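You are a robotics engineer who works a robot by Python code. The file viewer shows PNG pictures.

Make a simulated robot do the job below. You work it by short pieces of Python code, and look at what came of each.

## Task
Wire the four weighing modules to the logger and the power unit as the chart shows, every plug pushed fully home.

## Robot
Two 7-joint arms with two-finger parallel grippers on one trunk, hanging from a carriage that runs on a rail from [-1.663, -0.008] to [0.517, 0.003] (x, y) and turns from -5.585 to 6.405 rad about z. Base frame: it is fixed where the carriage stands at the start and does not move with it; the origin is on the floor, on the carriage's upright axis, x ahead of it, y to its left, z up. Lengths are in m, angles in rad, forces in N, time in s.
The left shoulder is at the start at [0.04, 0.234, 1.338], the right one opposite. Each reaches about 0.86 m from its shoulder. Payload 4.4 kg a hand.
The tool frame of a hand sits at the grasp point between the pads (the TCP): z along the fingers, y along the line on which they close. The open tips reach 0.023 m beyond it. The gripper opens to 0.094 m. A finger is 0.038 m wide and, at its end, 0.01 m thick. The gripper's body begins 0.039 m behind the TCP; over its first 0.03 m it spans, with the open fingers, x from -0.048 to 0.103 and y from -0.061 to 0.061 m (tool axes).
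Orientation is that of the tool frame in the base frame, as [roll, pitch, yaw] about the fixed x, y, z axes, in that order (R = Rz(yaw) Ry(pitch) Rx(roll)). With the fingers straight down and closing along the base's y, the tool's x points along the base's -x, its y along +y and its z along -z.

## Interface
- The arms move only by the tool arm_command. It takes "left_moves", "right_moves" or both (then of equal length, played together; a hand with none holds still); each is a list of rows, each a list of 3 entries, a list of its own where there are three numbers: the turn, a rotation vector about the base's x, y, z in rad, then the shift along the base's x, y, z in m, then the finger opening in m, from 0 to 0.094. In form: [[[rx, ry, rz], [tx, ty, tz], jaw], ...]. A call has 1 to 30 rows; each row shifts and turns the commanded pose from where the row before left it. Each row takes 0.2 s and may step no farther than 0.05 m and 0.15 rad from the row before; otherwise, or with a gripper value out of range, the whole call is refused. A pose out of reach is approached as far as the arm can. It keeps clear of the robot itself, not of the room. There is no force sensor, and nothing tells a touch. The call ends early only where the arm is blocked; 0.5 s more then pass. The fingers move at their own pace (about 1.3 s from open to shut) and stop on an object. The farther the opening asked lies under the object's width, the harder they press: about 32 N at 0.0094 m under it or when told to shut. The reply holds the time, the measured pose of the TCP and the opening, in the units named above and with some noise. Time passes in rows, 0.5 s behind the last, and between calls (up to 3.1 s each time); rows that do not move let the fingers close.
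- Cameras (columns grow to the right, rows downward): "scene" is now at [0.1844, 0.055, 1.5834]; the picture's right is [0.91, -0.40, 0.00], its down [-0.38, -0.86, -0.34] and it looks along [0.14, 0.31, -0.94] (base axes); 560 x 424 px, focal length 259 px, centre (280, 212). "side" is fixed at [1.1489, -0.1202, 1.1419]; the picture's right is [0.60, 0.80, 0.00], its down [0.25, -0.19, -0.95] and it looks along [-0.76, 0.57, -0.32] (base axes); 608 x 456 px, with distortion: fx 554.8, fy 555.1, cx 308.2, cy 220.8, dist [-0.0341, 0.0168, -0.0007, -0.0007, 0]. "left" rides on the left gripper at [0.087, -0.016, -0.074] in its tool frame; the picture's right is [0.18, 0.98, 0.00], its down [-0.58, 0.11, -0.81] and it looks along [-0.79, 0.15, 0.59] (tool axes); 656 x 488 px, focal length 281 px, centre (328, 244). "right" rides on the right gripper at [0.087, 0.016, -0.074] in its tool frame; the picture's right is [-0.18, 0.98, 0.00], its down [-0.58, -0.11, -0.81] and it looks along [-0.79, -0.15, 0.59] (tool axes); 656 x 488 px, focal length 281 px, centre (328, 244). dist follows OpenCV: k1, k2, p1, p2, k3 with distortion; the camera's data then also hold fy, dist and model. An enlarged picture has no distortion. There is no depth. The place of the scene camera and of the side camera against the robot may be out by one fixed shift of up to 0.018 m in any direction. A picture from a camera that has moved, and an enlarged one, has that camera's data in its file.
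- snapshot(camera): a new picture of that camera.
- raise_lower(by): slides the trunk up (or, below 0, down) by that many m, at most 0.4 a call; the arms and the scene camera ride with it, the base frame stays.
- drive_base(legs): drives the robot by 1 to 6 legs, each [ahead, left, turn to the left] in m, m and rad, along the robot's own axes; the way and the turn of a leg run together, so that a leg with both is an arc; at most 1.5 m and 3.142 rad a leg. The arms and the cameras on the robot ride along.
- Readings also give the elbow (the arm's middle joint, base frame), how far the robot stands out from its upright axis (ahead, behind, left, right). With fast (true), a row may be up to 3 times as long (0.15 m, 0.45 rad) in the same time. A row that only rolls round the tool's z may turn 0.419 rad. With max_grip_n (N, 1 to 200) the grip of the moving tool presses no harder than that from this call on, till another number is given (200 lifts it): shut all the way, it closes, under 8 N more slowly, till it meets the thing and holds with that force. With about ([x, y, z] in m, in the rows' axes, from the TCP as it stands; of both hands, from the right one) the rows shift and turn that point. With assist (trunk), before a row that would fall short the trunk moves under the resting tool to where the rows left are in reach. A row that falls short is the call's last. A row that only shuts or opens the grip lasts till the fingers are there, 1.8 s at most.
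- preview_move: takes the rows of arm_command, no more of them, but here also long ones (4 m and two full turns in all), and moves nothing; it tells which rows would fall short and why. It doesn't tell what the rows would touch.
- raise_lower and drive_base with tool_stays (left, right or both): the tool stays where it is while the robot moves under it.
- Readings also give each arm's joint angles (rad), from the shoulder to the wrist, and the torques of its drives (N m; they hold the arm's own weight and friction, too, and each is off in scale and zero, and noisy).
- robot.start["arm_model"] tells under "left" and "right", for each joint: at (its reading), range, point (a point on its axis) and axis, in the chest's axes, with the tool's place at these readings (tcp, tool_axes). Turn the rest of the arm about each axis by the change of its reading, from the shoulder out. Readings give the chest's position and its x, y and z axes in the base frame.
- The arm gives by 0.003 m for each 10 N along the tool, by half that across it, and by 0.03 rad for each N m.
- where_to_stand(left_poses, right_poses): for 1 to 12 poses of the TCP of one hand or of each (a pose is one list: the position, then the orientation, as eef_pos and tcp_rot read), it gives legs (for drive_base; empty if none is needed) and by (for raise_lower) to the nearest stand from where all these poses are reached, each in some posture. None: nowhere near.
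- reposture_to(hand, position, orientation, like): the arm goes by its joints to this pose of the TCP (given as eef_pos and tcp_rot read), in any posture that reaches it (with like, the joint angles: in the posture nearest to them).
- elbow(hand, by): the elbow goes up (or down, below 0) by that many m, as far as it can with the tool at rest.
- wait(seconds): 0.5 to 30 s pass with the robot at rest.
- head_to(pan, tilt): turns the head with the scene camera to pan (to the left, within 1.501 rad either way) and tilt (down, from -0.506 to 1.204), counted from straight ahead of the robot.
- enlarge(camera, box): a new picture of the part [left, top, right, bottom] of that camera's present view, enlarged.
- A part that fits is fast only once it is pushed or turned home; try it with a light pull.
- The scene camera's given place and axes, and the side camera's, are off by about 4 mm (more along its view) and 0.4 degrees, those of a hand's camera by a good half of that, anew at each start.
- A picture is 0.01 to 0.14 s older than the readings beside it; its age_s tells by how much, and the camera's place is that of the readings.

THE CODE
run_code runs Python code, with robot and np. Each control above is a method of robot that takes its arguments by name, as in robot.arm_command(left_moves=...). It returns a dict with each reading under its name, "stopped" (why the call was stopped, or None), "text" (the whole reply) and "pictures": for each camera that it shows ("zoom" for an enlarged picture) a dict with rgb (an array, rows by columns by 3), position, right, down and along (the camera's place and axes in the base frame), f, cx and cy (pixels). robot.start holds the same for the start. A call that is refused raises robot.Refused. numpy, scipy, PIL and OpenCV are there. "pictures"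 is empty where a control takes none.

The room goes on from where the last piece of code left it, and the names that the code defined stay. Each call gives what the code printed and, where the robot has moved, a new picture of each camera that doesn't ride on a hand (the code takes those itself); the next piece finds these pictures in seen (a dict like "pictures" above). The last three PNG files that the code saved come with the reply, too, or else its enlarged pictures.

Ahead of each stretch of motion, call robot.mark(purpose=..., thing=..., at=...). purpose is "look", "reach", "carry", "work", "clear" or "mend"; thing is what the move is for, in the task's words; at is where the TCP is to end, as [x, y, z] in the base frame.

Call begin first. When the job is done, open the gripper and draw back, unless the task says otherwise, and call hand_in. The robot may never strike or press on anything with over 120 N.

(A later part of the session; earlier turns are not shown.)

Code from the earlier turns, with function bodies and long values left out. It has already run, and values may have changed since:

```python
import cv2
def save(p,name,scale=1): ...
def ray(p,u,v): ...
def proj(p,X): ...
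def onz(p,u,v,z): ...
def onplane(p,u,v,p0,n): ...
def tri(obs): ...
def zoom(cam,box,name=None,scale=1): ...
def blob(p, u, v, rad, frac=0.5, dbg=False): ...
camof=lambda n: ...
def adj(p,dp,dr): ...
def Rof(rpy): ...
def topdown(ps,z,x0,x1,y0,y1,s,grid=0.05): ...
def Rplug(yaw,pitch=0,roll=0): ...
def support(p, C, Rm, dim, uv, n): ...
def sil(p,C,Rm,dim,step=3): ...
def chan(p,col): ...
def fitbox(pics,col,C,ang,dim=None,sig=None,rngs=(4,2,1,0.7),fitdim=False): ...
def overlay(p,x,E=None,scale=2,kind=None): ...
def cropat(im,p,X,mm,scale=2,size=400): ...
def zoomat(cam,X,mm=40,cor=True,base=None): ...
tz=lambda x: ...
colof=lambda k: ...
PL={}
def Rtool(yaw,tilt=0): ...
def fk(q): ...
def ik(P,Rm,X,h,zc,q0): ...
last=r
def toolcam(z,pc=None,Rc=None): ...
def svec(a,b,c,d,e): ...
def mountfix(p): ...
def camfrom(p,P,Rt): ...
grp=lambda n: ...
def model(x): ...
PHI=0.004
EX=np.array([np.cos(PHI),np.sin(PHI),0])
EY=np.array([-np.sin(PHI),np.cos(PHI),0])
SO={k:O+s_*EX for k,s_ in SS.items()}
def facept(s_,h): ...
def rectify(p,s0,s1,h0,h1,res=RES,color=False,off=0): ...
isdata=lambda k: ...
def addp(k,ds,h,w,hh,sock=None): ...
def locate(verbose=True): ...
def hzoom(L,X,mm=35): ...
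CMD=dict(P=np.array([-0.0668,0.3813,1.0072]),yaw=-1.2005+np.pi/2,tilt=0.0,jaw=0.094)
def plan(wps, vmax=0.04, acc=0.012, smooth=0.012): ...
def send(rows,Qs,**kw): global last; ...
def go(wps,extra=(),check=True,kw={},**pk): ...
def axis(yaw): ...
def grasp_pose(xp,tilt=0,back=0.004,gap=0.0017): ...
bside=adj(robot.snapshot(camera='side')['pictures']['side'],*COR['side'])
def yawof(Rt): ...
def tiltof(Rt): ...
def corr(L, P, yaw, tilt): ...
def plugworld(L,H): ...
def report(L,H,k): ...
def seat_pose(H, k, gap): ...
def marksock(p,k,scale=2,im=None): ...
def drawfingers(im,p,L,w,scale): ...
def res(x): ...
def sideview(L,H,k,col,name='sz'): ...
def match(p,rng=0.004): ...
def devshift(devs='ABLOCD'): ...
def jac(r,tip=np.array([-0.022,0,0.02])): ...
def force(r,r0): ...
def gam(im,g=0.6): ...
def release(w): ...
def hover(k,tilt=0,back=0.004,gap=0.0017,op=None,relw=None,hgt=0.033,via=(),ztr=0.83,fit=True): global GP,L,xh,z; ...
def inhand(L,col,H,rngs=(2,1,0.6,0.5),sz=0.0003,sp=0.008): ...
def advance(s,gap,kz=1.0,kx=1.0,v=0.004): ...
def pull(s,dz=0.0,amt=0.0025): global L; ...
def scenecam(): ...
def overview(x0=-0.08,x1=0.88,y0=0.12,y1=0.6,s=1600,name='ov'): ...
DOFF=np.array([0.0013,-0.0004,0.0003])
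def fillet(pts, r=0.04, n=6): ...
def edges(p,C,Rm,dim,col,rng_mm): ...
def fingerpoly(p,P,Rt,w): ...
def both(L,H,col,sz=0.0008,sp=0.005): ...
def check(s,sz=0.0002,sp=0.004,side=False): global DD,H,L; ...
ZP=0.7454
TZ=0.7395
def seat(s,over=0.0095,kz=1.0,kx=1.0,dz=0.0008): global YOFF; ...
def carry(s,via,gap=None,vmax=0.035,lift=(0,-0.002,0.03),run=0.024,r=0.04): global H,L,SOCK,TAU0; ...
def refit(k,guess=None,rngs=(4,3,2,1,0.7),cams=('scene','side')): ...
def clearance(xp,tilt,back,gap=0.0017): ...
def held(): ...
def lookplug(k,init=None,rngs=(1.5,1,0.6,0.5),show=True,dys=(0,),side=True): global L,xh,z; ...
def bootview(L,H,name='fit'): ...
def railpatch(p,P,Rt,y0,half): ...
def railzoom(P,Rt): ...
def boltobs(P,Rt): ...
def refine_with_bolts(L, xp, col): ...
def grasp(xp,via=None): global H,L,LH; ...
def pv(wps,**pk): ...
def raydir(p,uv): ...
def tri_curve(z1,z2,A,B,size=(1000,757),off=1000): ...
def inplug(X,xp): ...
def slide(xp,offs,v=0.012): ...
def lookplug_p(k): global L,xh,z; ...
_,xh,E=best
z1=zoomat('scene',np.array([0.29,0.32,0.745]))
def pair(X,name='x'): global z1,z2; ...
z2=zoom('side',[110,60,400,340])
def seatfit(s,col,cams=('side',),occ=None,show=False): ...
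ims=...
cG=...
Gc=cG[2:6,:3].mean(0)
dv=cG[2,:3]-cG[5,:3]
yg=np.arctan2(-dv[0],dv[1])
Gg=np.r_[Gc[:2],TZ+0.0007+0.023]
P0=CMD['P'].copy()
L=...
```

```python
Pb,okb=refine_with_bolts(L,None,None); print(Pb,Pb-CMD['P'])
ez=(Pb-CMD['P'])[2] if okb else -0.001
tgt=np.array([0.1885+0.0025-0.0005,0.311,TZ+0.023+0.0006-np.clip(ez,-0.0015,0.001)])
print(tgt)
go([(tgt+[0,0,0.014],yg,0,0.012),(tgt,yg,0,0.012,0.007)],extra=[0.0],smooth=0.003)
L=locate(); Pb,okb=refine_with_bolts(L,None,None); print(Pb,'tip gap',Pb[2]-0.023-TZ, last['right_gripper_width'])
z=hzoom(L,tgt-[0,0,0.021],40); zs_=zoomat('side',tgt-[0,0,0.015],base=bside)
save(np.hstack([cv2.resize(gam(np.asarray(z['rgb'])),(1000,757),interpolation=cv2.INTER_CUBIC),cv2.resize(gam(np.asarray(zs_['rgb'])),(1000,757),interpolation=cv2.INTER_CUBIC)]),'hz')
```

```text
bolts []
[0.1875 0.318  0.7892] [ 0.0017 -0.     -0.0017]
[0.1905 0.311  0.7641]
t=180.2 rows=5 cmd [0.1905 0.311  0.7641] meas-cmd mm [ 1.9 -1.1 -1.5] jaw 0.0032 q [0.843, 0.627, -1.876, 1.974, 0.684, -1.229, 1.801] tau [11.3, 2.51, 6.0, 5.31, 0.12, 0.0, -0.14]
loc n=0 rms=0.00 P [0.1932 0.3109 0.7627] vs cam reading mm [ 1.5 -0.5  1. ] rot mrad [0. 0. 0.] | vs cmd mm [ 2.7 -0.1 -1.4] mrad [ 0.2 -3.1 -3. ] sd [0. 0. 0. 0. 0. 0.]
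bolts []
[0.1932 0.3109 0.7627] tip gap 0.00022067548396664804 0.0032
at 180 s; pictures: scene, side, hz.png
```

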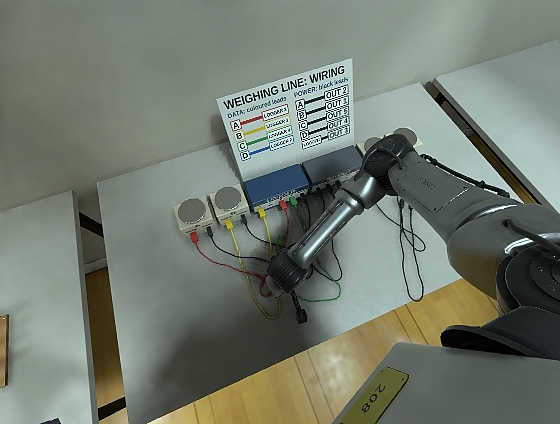

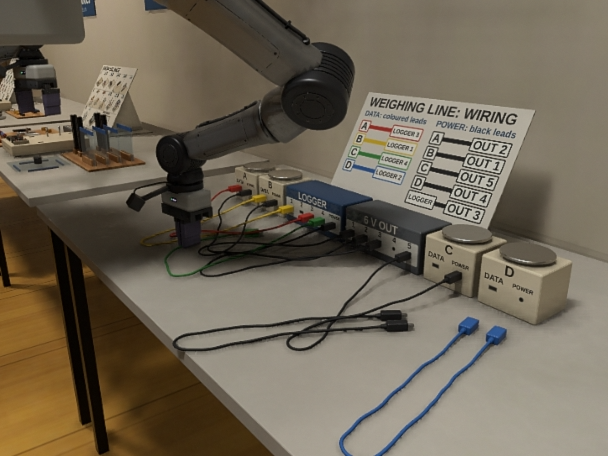

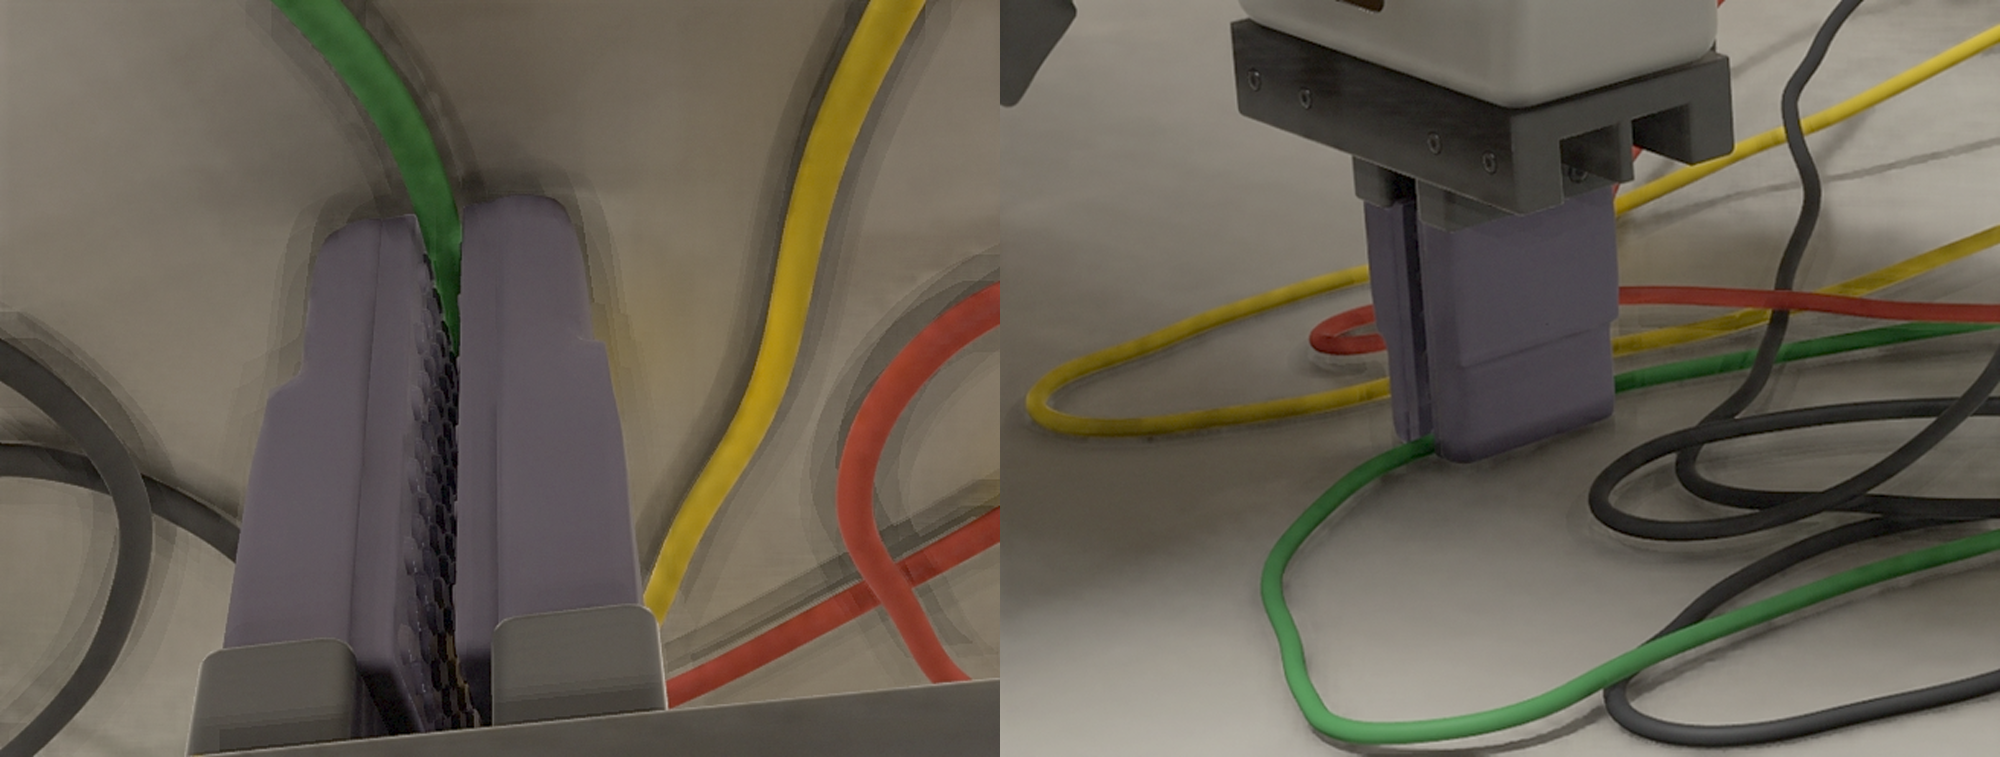

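```python
P0=CMD['P'].copy(); end=np.array([0.207,0.19,0.768])
robot.mark(purpose='work',thing='pull the green plug out from under the other leads',at=end.tolist())
go([(P0+[0,-0.015,0.004],yg,0,0.0,0.012),(np.array([0.195,0.25,0.768]),np.radians(16),0,0.0,0.02),(end,np.radians(24),0,0.0,0.02)],smooth=0.004)
pair([0.205,0.32,0.745])
p=robot.snapshot(camera='right')['pictures']['right']; save(gam(np.asarray(p['rgb'])),'y',1.5)
```

```text
t=182.3 rows=8 cmd [0.207 0.19  0.768] meas-cmd mm [ 1.5 -0.8 -0.3] jaw 0.0032 q [0.737, 0.539, -2.033, 2.145, 0.456, -1.379, 1.869] tau [7.79, 1.04, 4.35, 7.07, 0.02, -0.15, -0.06]
at 182 s; pictures: scene, side, x.png, y.png
```

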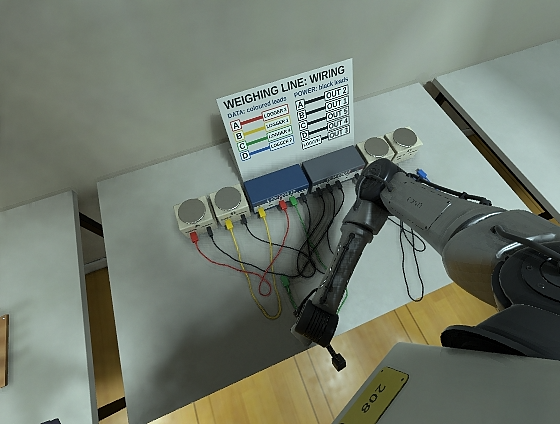

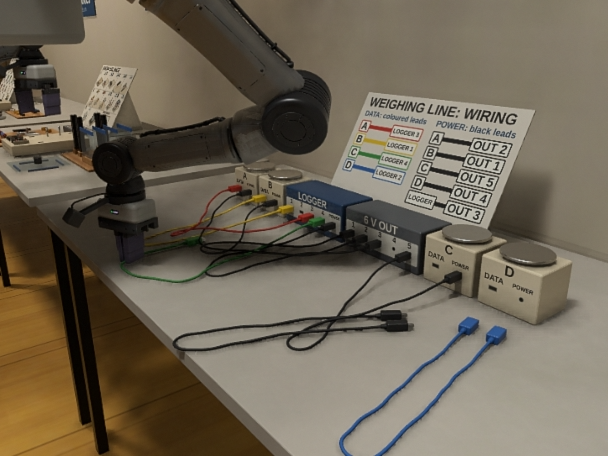

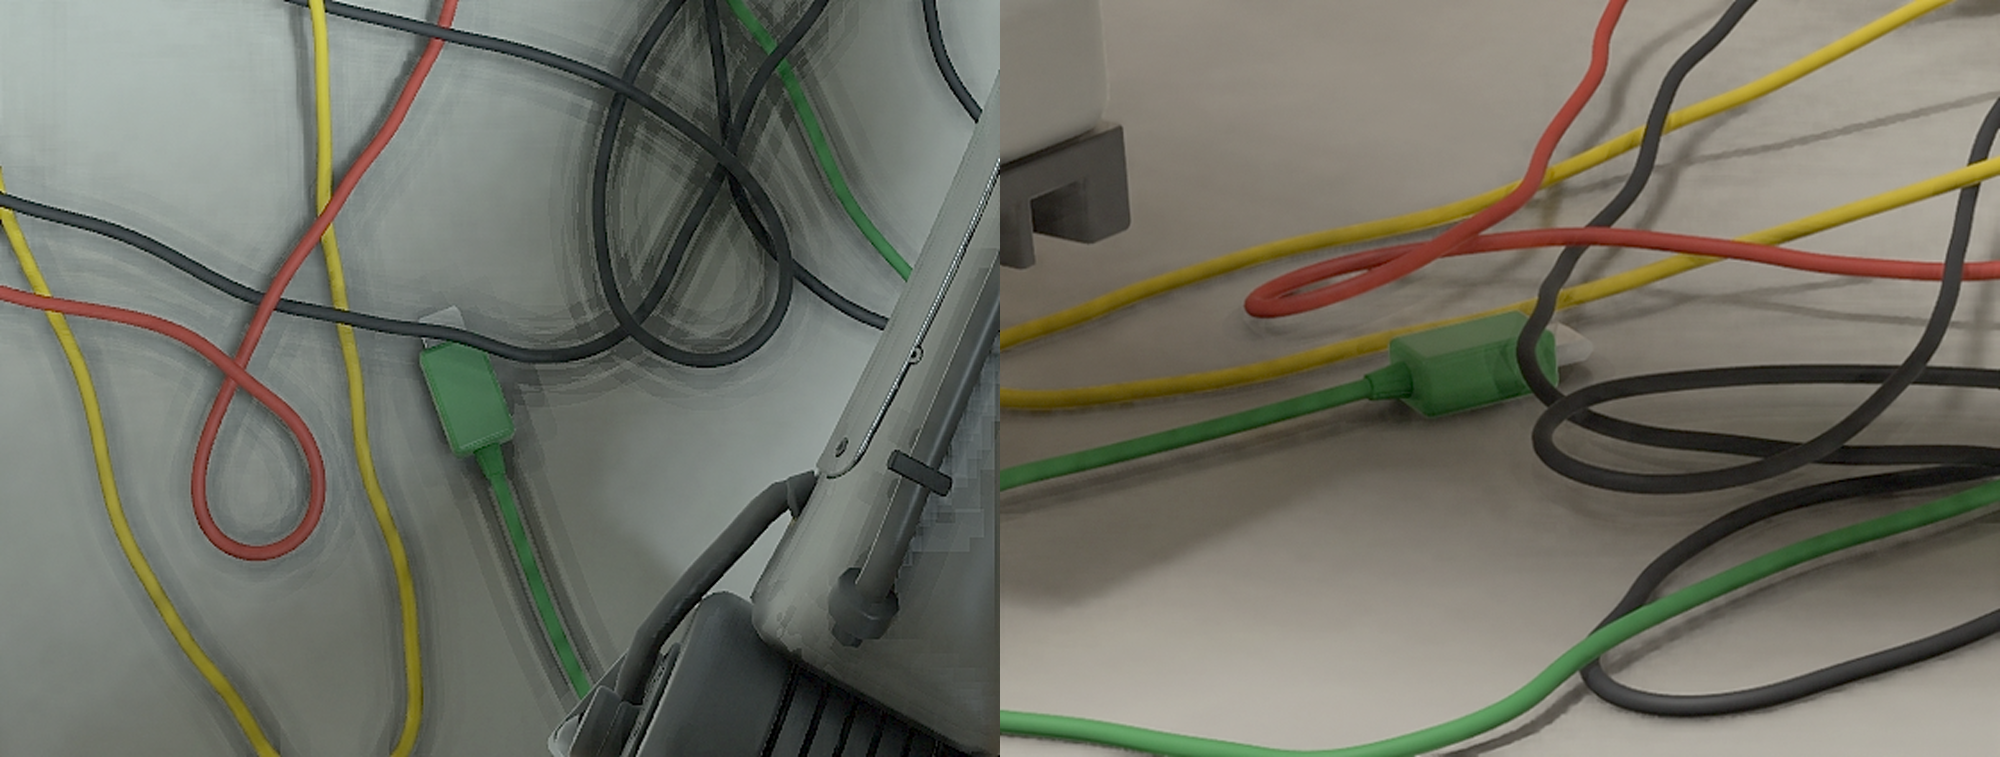

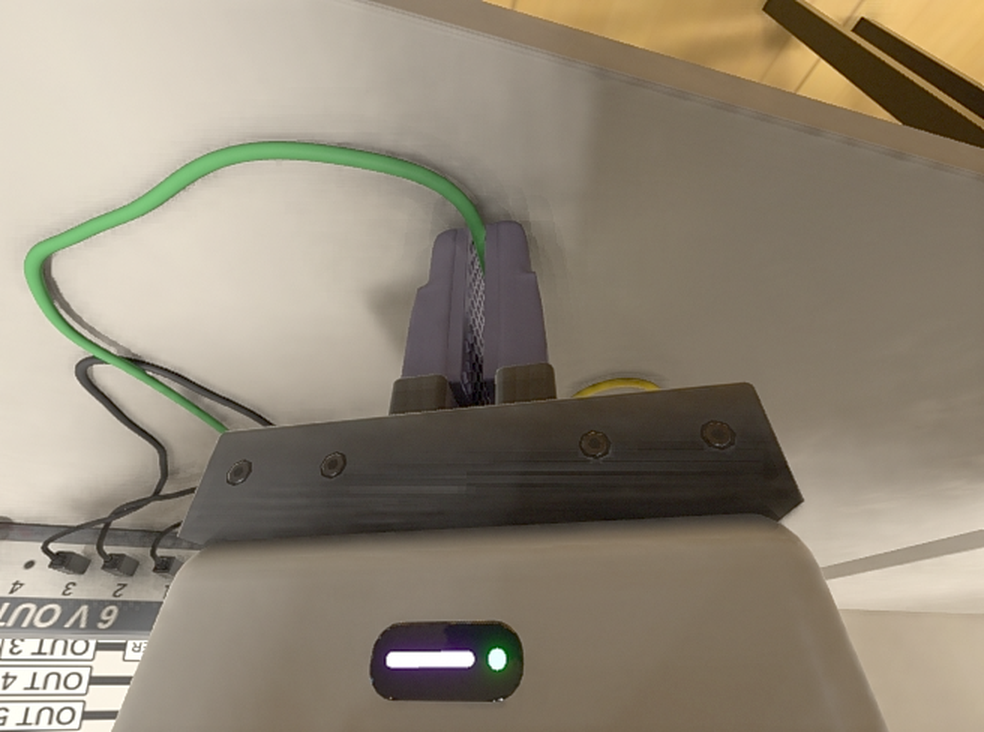

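```python
end=np.array([0.228,0.166,0.7655])
robot.mark(purpose='work',thing='pull the green plug out from under the other leads',at=end.tolist())
go([(end,np.radians(28),0,0.0,0.014)],extra=[0.014])
pair([0.205,0.29,0.745])
im=refit('Ga',guess=(0.205,0.287,8)); save(im,'fit')
```

```text
t=183.8 rows=5 cmd [0.228  0.166  0.7655] meas-cmd mm [ 1.  -0.5  0.1] jaw 0.0144 q [0.698, 0.559, -2.084, 2.18, 0.374, -1.393, 1.852] tau [7.38, 1.73, 3.9, 7.31, 0.17, -0.09, -0.11]
Ga [0.2055 0.2891 0.7452] [2.7 0.  0. ] 29
at 184 s; pictures: scene, side, x.png, fit.png
```

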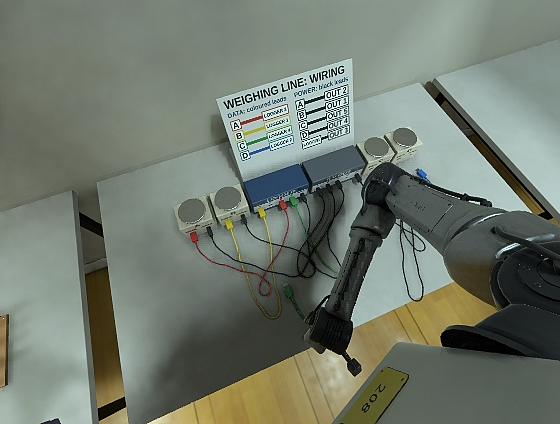

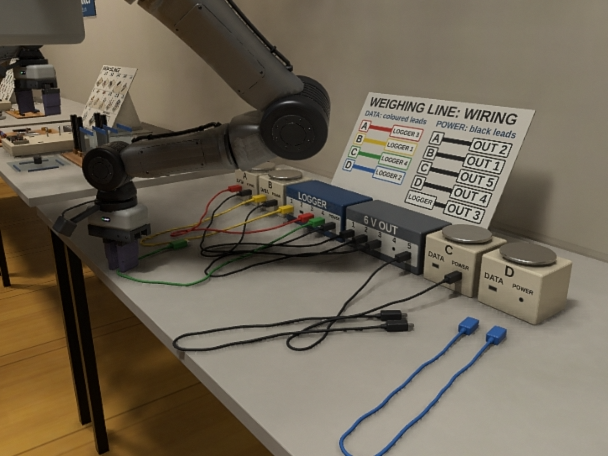

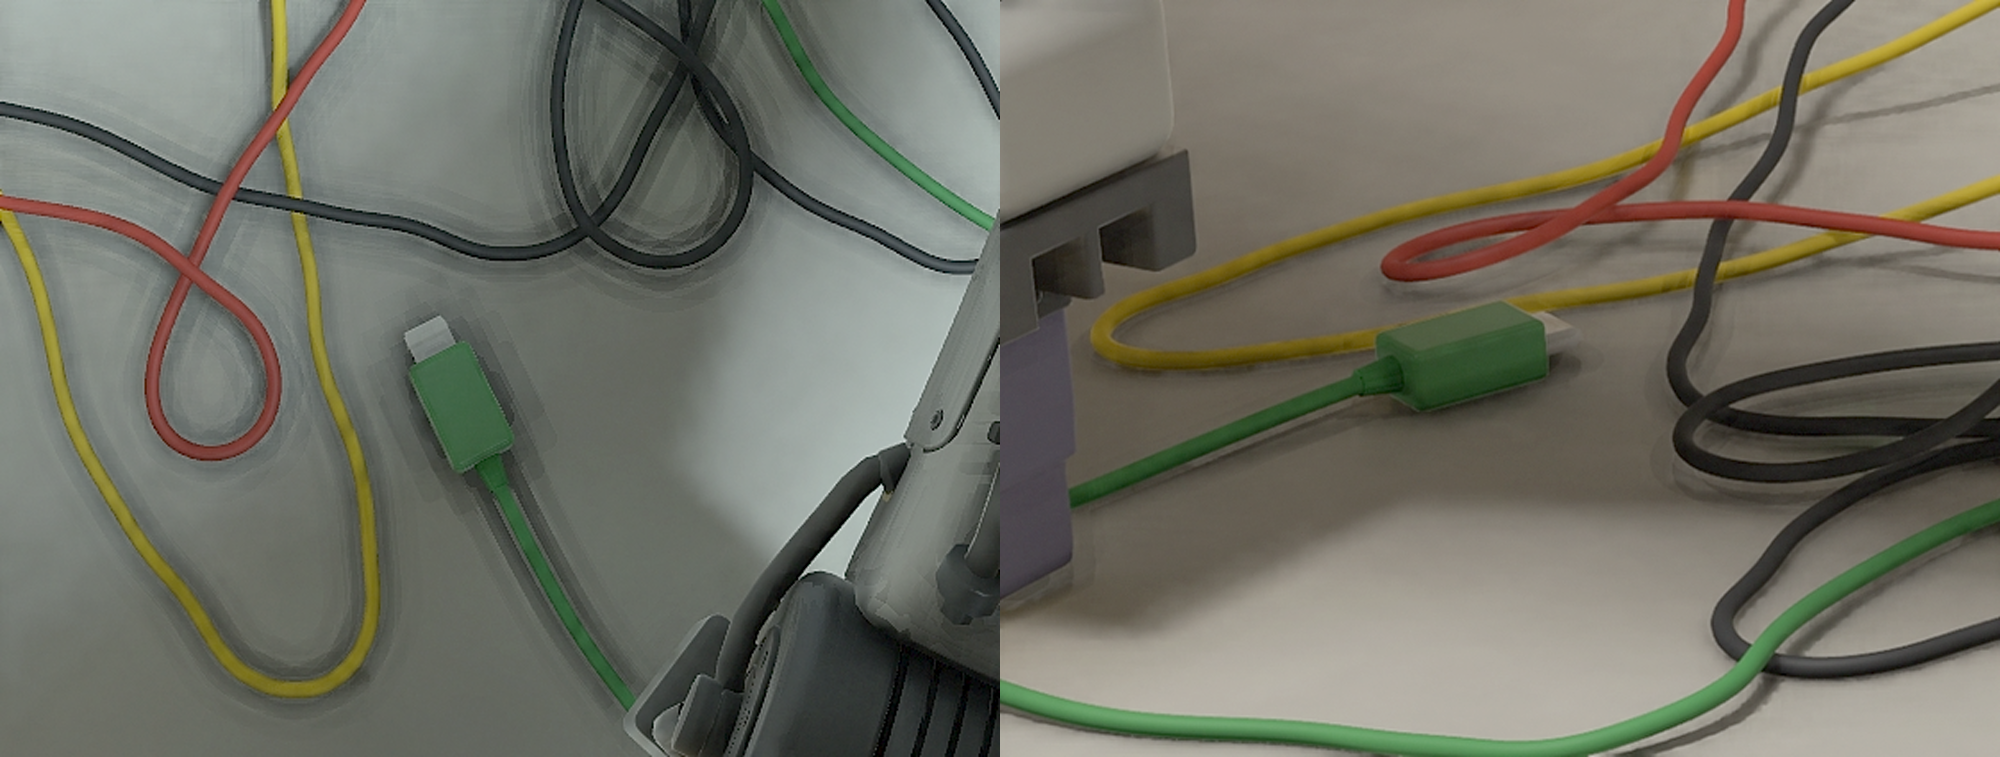

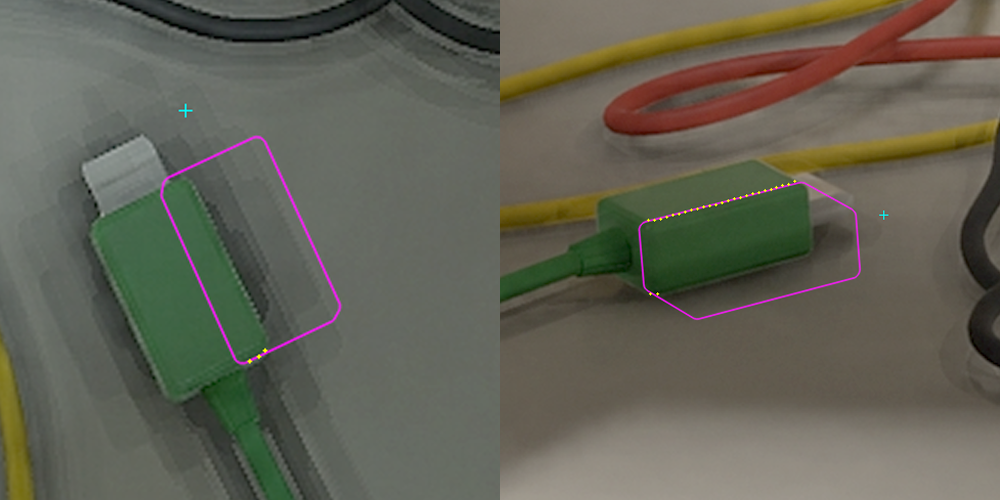

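```python
im=refit('Ga',guess=(0.192,0.289,3)); save(im,'fit')
P0=CMD['P'].copy()
hover('Ga',back=0.004,via=[P0+[-0.008,0.015,0.02],P0+[-0.03,0.075,0.036]])
```

```text
Ga [0.1933 0.2871 0.7461] [ 2.9 -0.6  0.1] 92
t=185.8 rows=8 cmd [0.1925 0.2795 0.7969] meas-cmd mm [-0.1 -1.3  1.3] jaw 0.026 q [0.808, 0.639, -1.829, 2.121, 0.656, -1.361, 1.993] tau [9.86, 2.21, 5.52, 6.15, 0.0, -0.14, -0.06]
loc n=0 rms=0.00 P [0.1944 0.2798 0.7973] vs cam reading mm [ 1.5 -0.5  1. ] rot mrad [0. 0. 0.] | vs cmd mm [2.  0.3 0.4] mrad [-4.8 -2.6 -3.5] sd [0. 0. 0. 0. 0. 0.]
Ga fit [0.1967 0.2876 0.7454] yaw 3.4 inl 15 moved mm [ 3.3  0.5 -0.7]
at 186 s; pictures: scene, side, fit.png, hz.png
```

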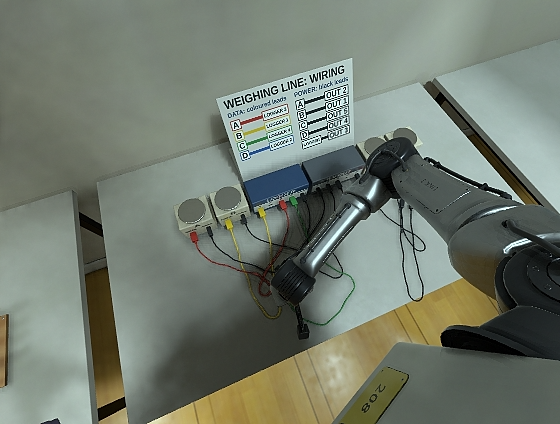

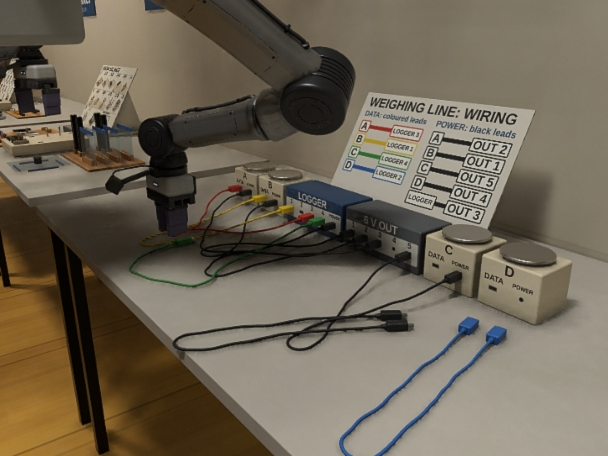

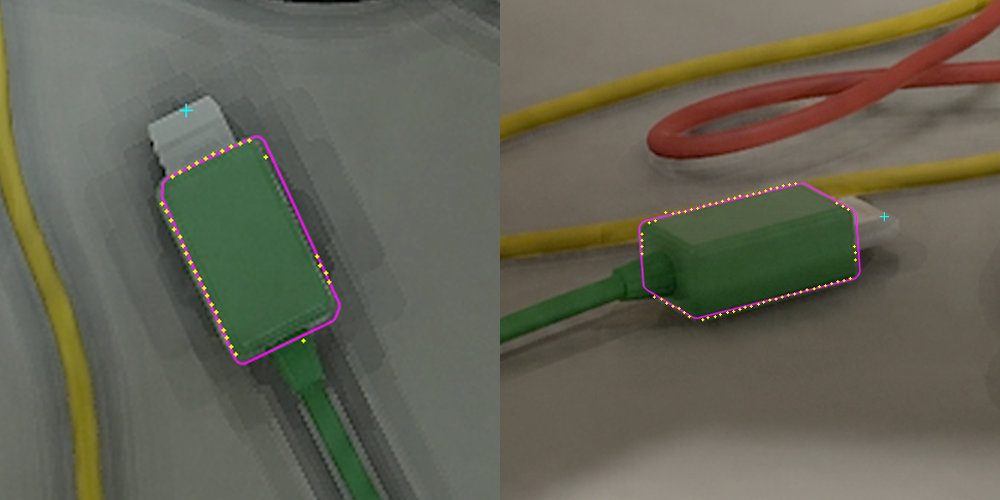

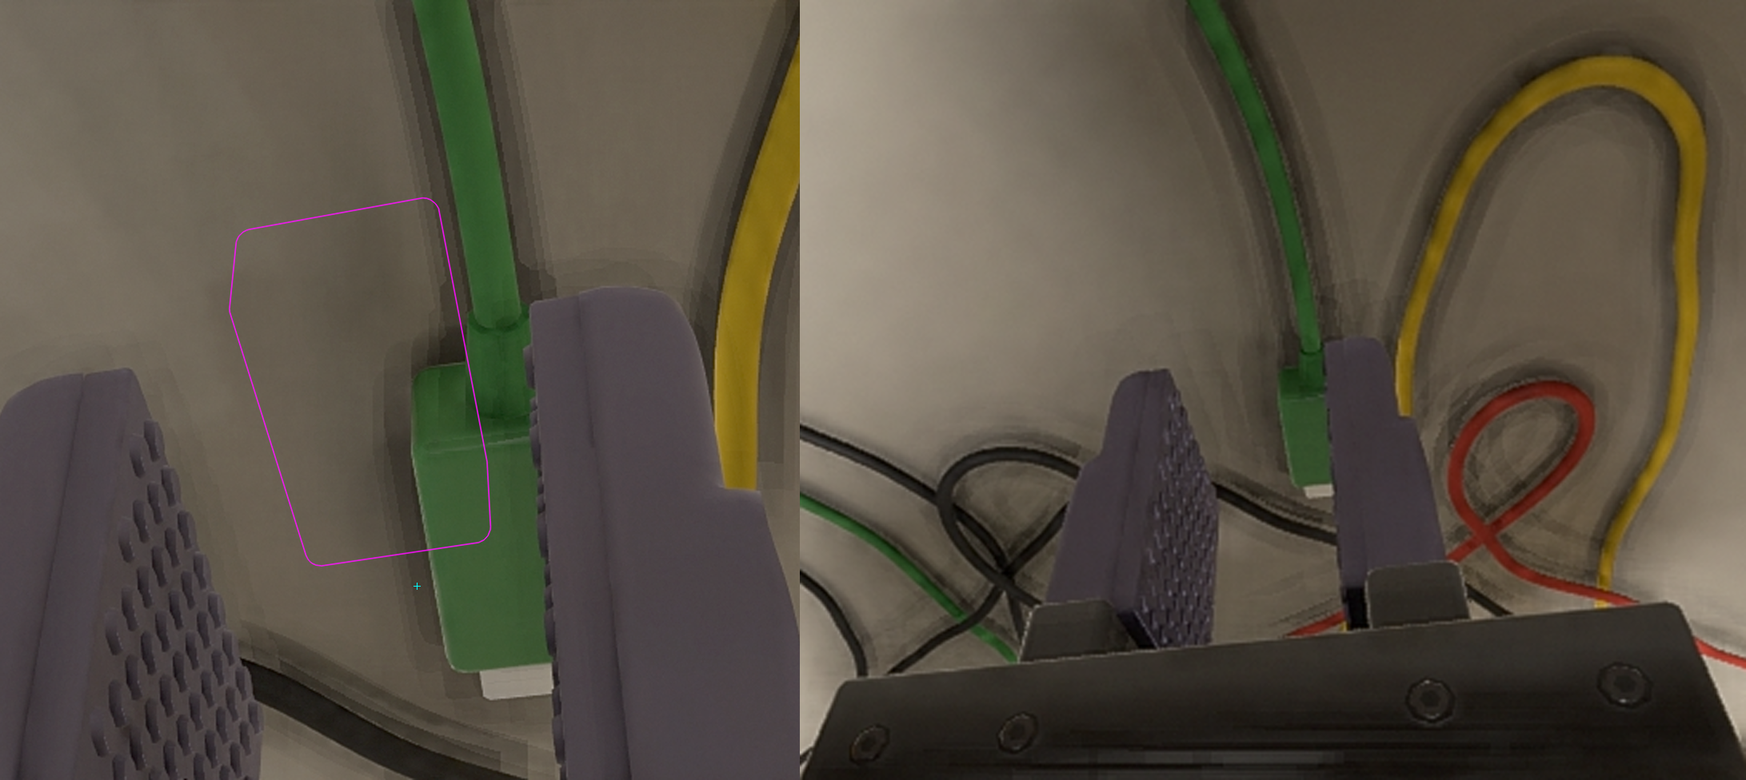

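```python
def pix2plane(p,uv,zz): d=raydir(p,uv); return p['position']+d*(zz-p['position'][2])/d[2]
# rear top edge middle / front top right corner from the last hand zoom (hz picture, scale 0.8*2, offset 150)
def hzpix(u,v): return ((u/0.8+150)/2,(v/0.8)/2)
a=pix2plane(z,hzpix(413,447),ZP+0.006); b=pix2plane(z,hzpix(453,668),ZP+0.006); print(a,b)
yaw0=np.arctan2(-(b-a)[0],(b-a)[1]); C0=(a+b)/2-Rplug(yaw0)[:,0]*0.009; print(C0,np.degrees(yaw0))
init=np.r_[C0[:2],ZP,yaw0,0,0,PL['Ga'][6:]]
lookplug('Ga',init=init,rngs=(2.5,1.5,1,0.6,0.5),dys=(0,-0.05,0.05))
zs_=zoomat('side',xh[:3],base=bside); save(gam(overlay(zs_,xh,[])),'fit')
```

```text
[0.1929 0.2893 0.7514] [0.1923 0.3176 0.7514]
[0.1836 0.3033 0.7514] 1.1023030271668104
loc n=0 rms=0.00 P [0.1944 0.2798 0.7973] vs cam reading mm [ 1.5 -0.5  1. ] rot mrad [0. 0. 0.] | vs cmd mm [2.  0.3 0.4] mrad [-4.8 -2.6 -3.5] sd [0. 0. 0. 0. 0. 0.]
Ga fit [0.1824 0.3034 0.7454] yaw 7.4 inl 59 moved mm [-1.2  0.1  0. ]
at 186 s; pictures: hz.png, fit.png
```

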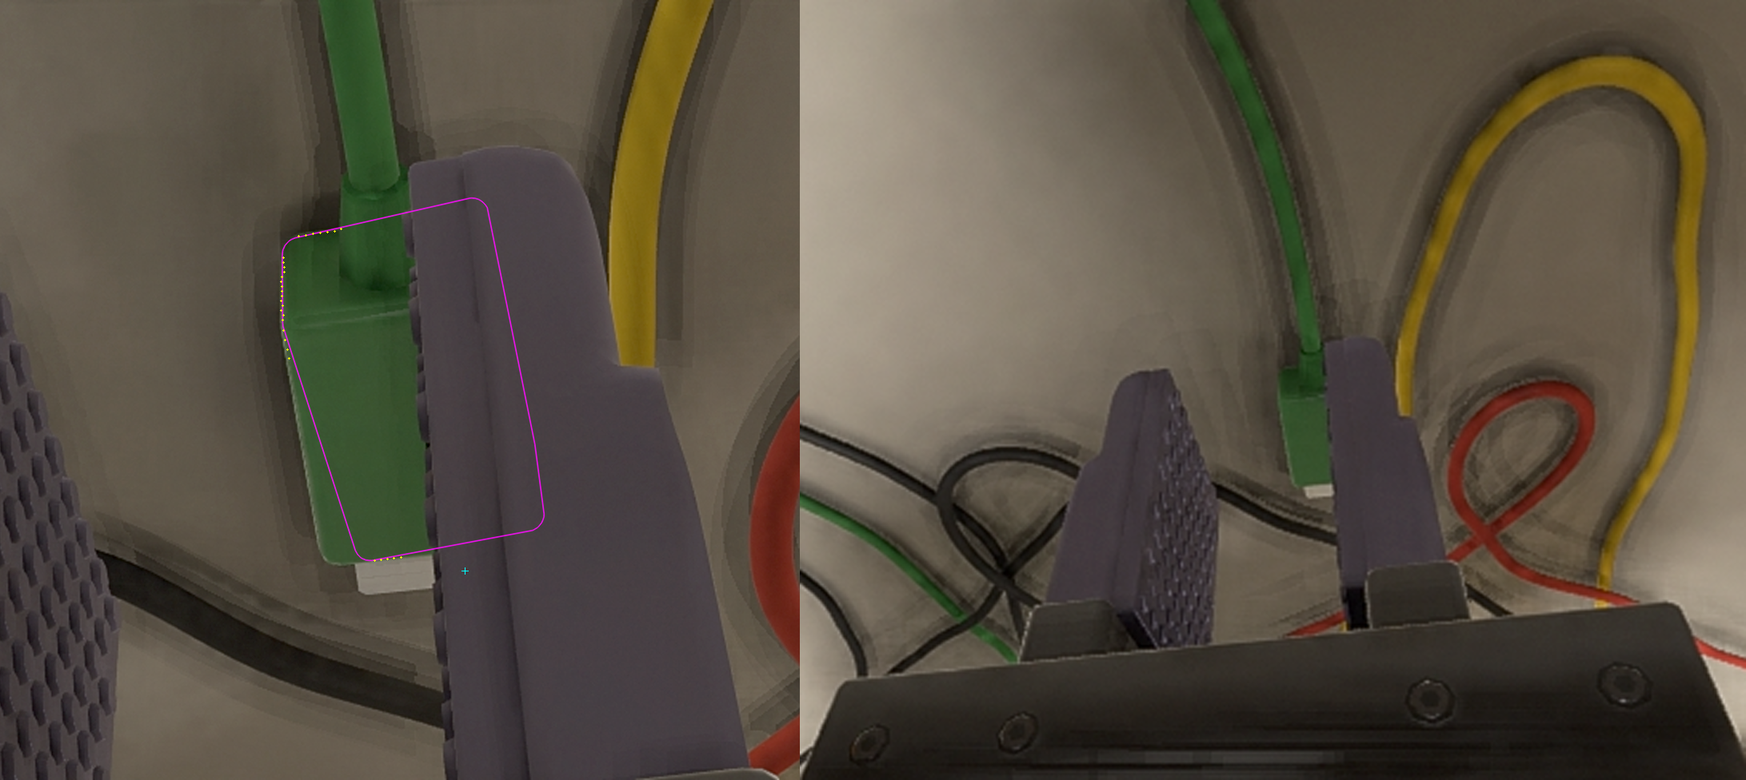

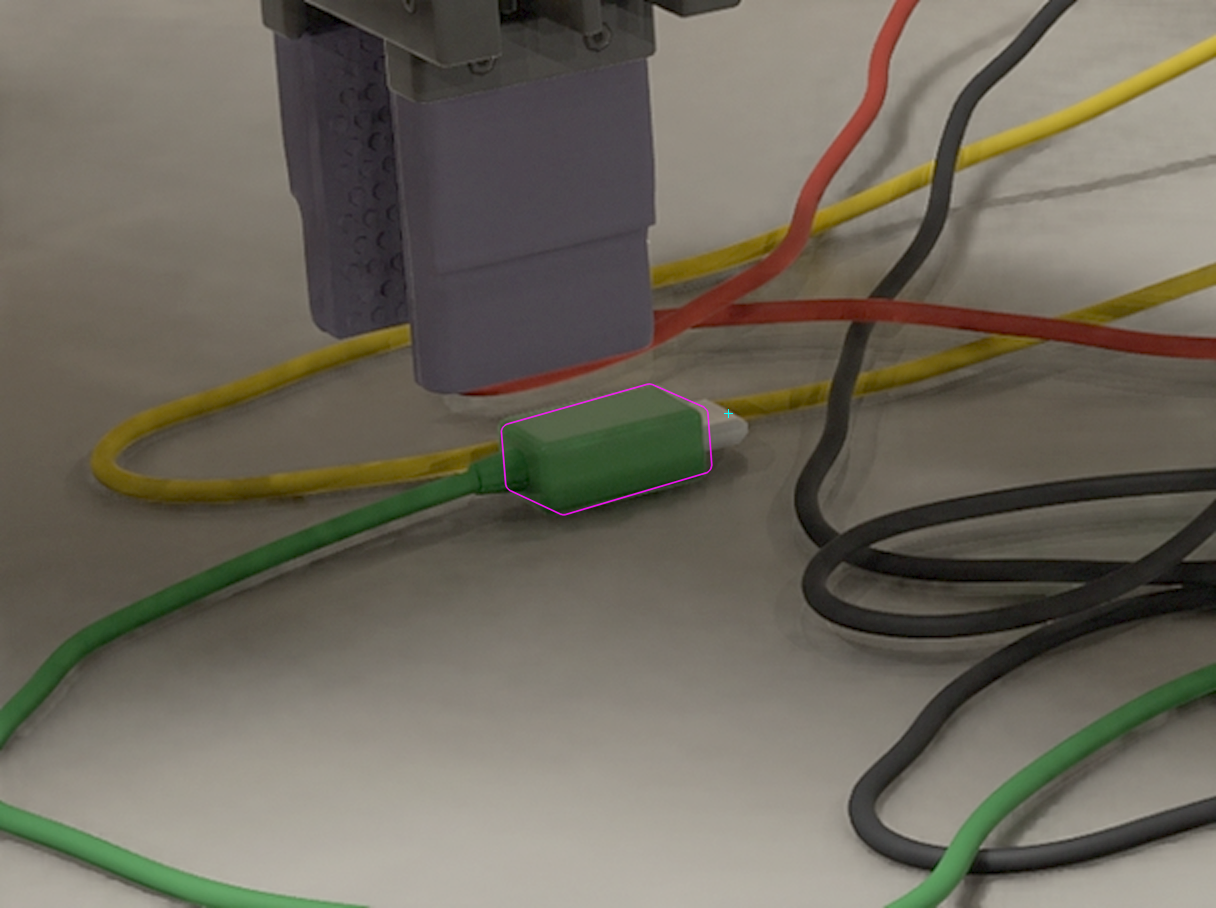

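```python
xf,E=fitbox([z],colof('Ga'),init[:3],init[3:6],sig=[.003,.003,.0001,.04,.004,.004],rngs=(1.0,0.6,0.5))
print(xf[:3],np.degrees(xf[3:6]),[len(e) for _,_,e in E]); xh=xf; PL['Ga']=xf.copy()
print('yellow at',[pix2plane(z,hzpix(u,v),0.7415).round(4) for u,v in ((680,20),(645,150),(632,300),(635,360))])
save(gam(overlay(z,xh,E)),'fit',0.7)
if abs(np.degrees(xf[3])-1.5)<2.5:
    GP['gap']=0.0043
    grasp(xh,via=[(0.003,-0.004,0.028),(0,0,0.016)])
    print(held())
```

```text
[0.1838 0.3042 0.7454] [ 1.2081 -0.0039 -0.0005] [54]
yellow at [array([0.1601, 0.2731, 0.7415]), array([0.1624, 0.2841, 0.7415]), array([0.1631, 0.2991, 0.7415]), array([0.1626, 0.3059, 0.7415])]
t=188.0 rows=7 cmd [0.182  0.2959 0.7667] meas-cmd mm [-1.2 -0.1  0. ] jaw 0.0168 q [0.791, 0.604, -1.829, 1.993, 0.654, -1.288, 1.965] tau [10.05, 3.09, 4.44, 5.07, 0.07, -0.29, -0.09]
loc n=0 rms=0.00 P [0.1835 0.2955 0.7663] vs cam reading mm [ 1.5 -0.5  1. ] rot mrad [0. 0. 0.] | vs cmd mm [ 1.5 -0.4 -0.4] mrad [-3.1 -0.5  0.2] sd [0. 0. 0. 0. 0. 0.]
bolts []
TCP z 0.7663 with bolts 0.7665 planned 0.7668
inhand shift mm [ 0.02 -0.34  0.01] ang deg [ 0.01 -0.03  0.01] c [-0.008   0.0003  0.0211]
True
at 188 s; pictures: scene, side, fit.png, hz.png
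```

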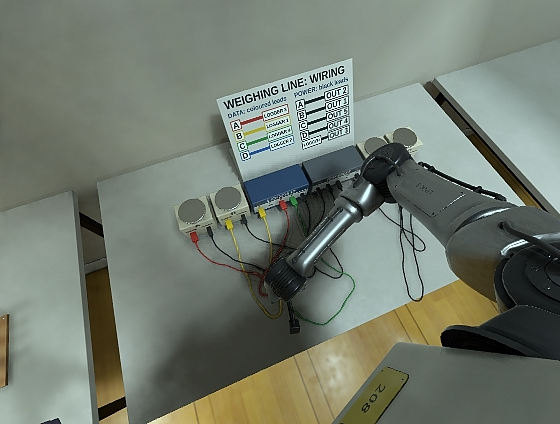

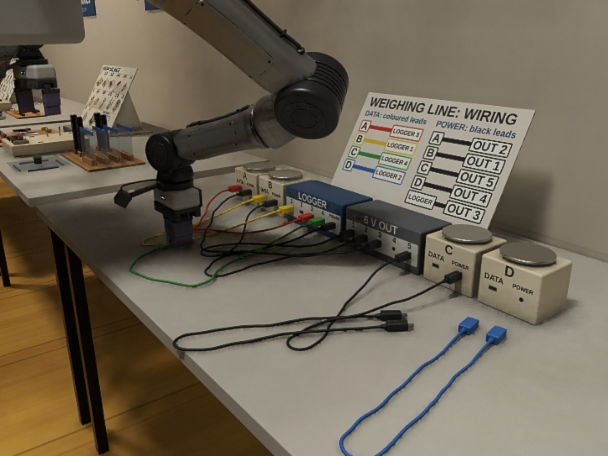

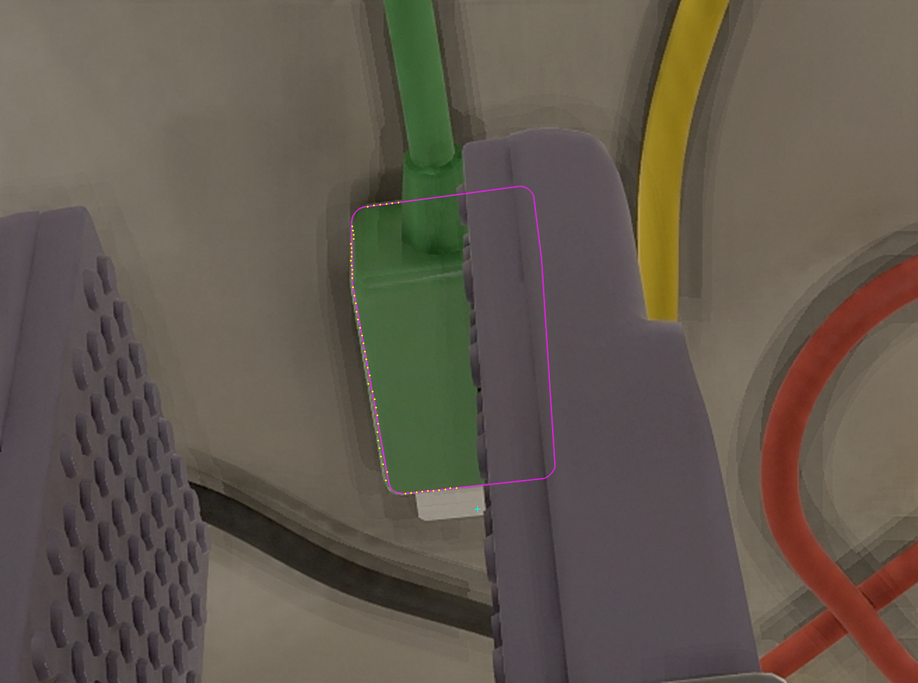

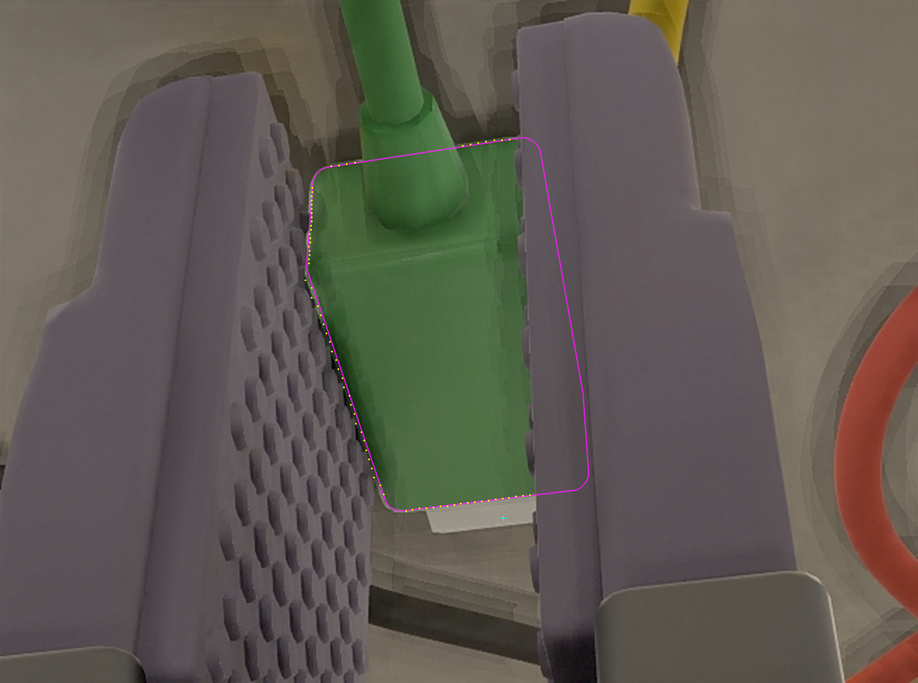

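```python
carry('Cd',[(0.27,0.375,0.905),(0.45,0.435,0.945),(0.595,0.44,0.88),(0.605,0.455,0.805)],lift=(0.004,0.006,0.05),r=0.06)
overview()
```

```text
t=193.0 rows=23 cmd [0.6055 0.5142 0.7928] meas-cmd mm [ 0.6 -1.6 -0.1] jaw 0.0167 q [0.949, 1.377, -1.866, 1.497, 1.473, -0.656, 0.56] tau [7.55, 11.92, 6.24, 0.0, 0.16, -0.06, -0.26]
loc n=10 rms=0.03 P [0.608  0.5115 0.7921] vs cam reading mm [ 1.7 -1.4  0.7] rot mrad [-0.  -0.9 -0.8] | vs cmd mm [ 2.4 -2.7 -0.7] mrad [ 4.7 -1.  -2.6] sd [0.17 0.08 0.09 1.67 0.7  1.06]
both: shift mm [-0.02  0.01 -0.04] side pts 13
front face vs socket mm: side 1.27 gap 17.66 up -0.95 yaw,pitch,roll deg [-0.14  0.25 -0.01]
at 193 s; pictures: scene, side, chk.png, ov.png
```

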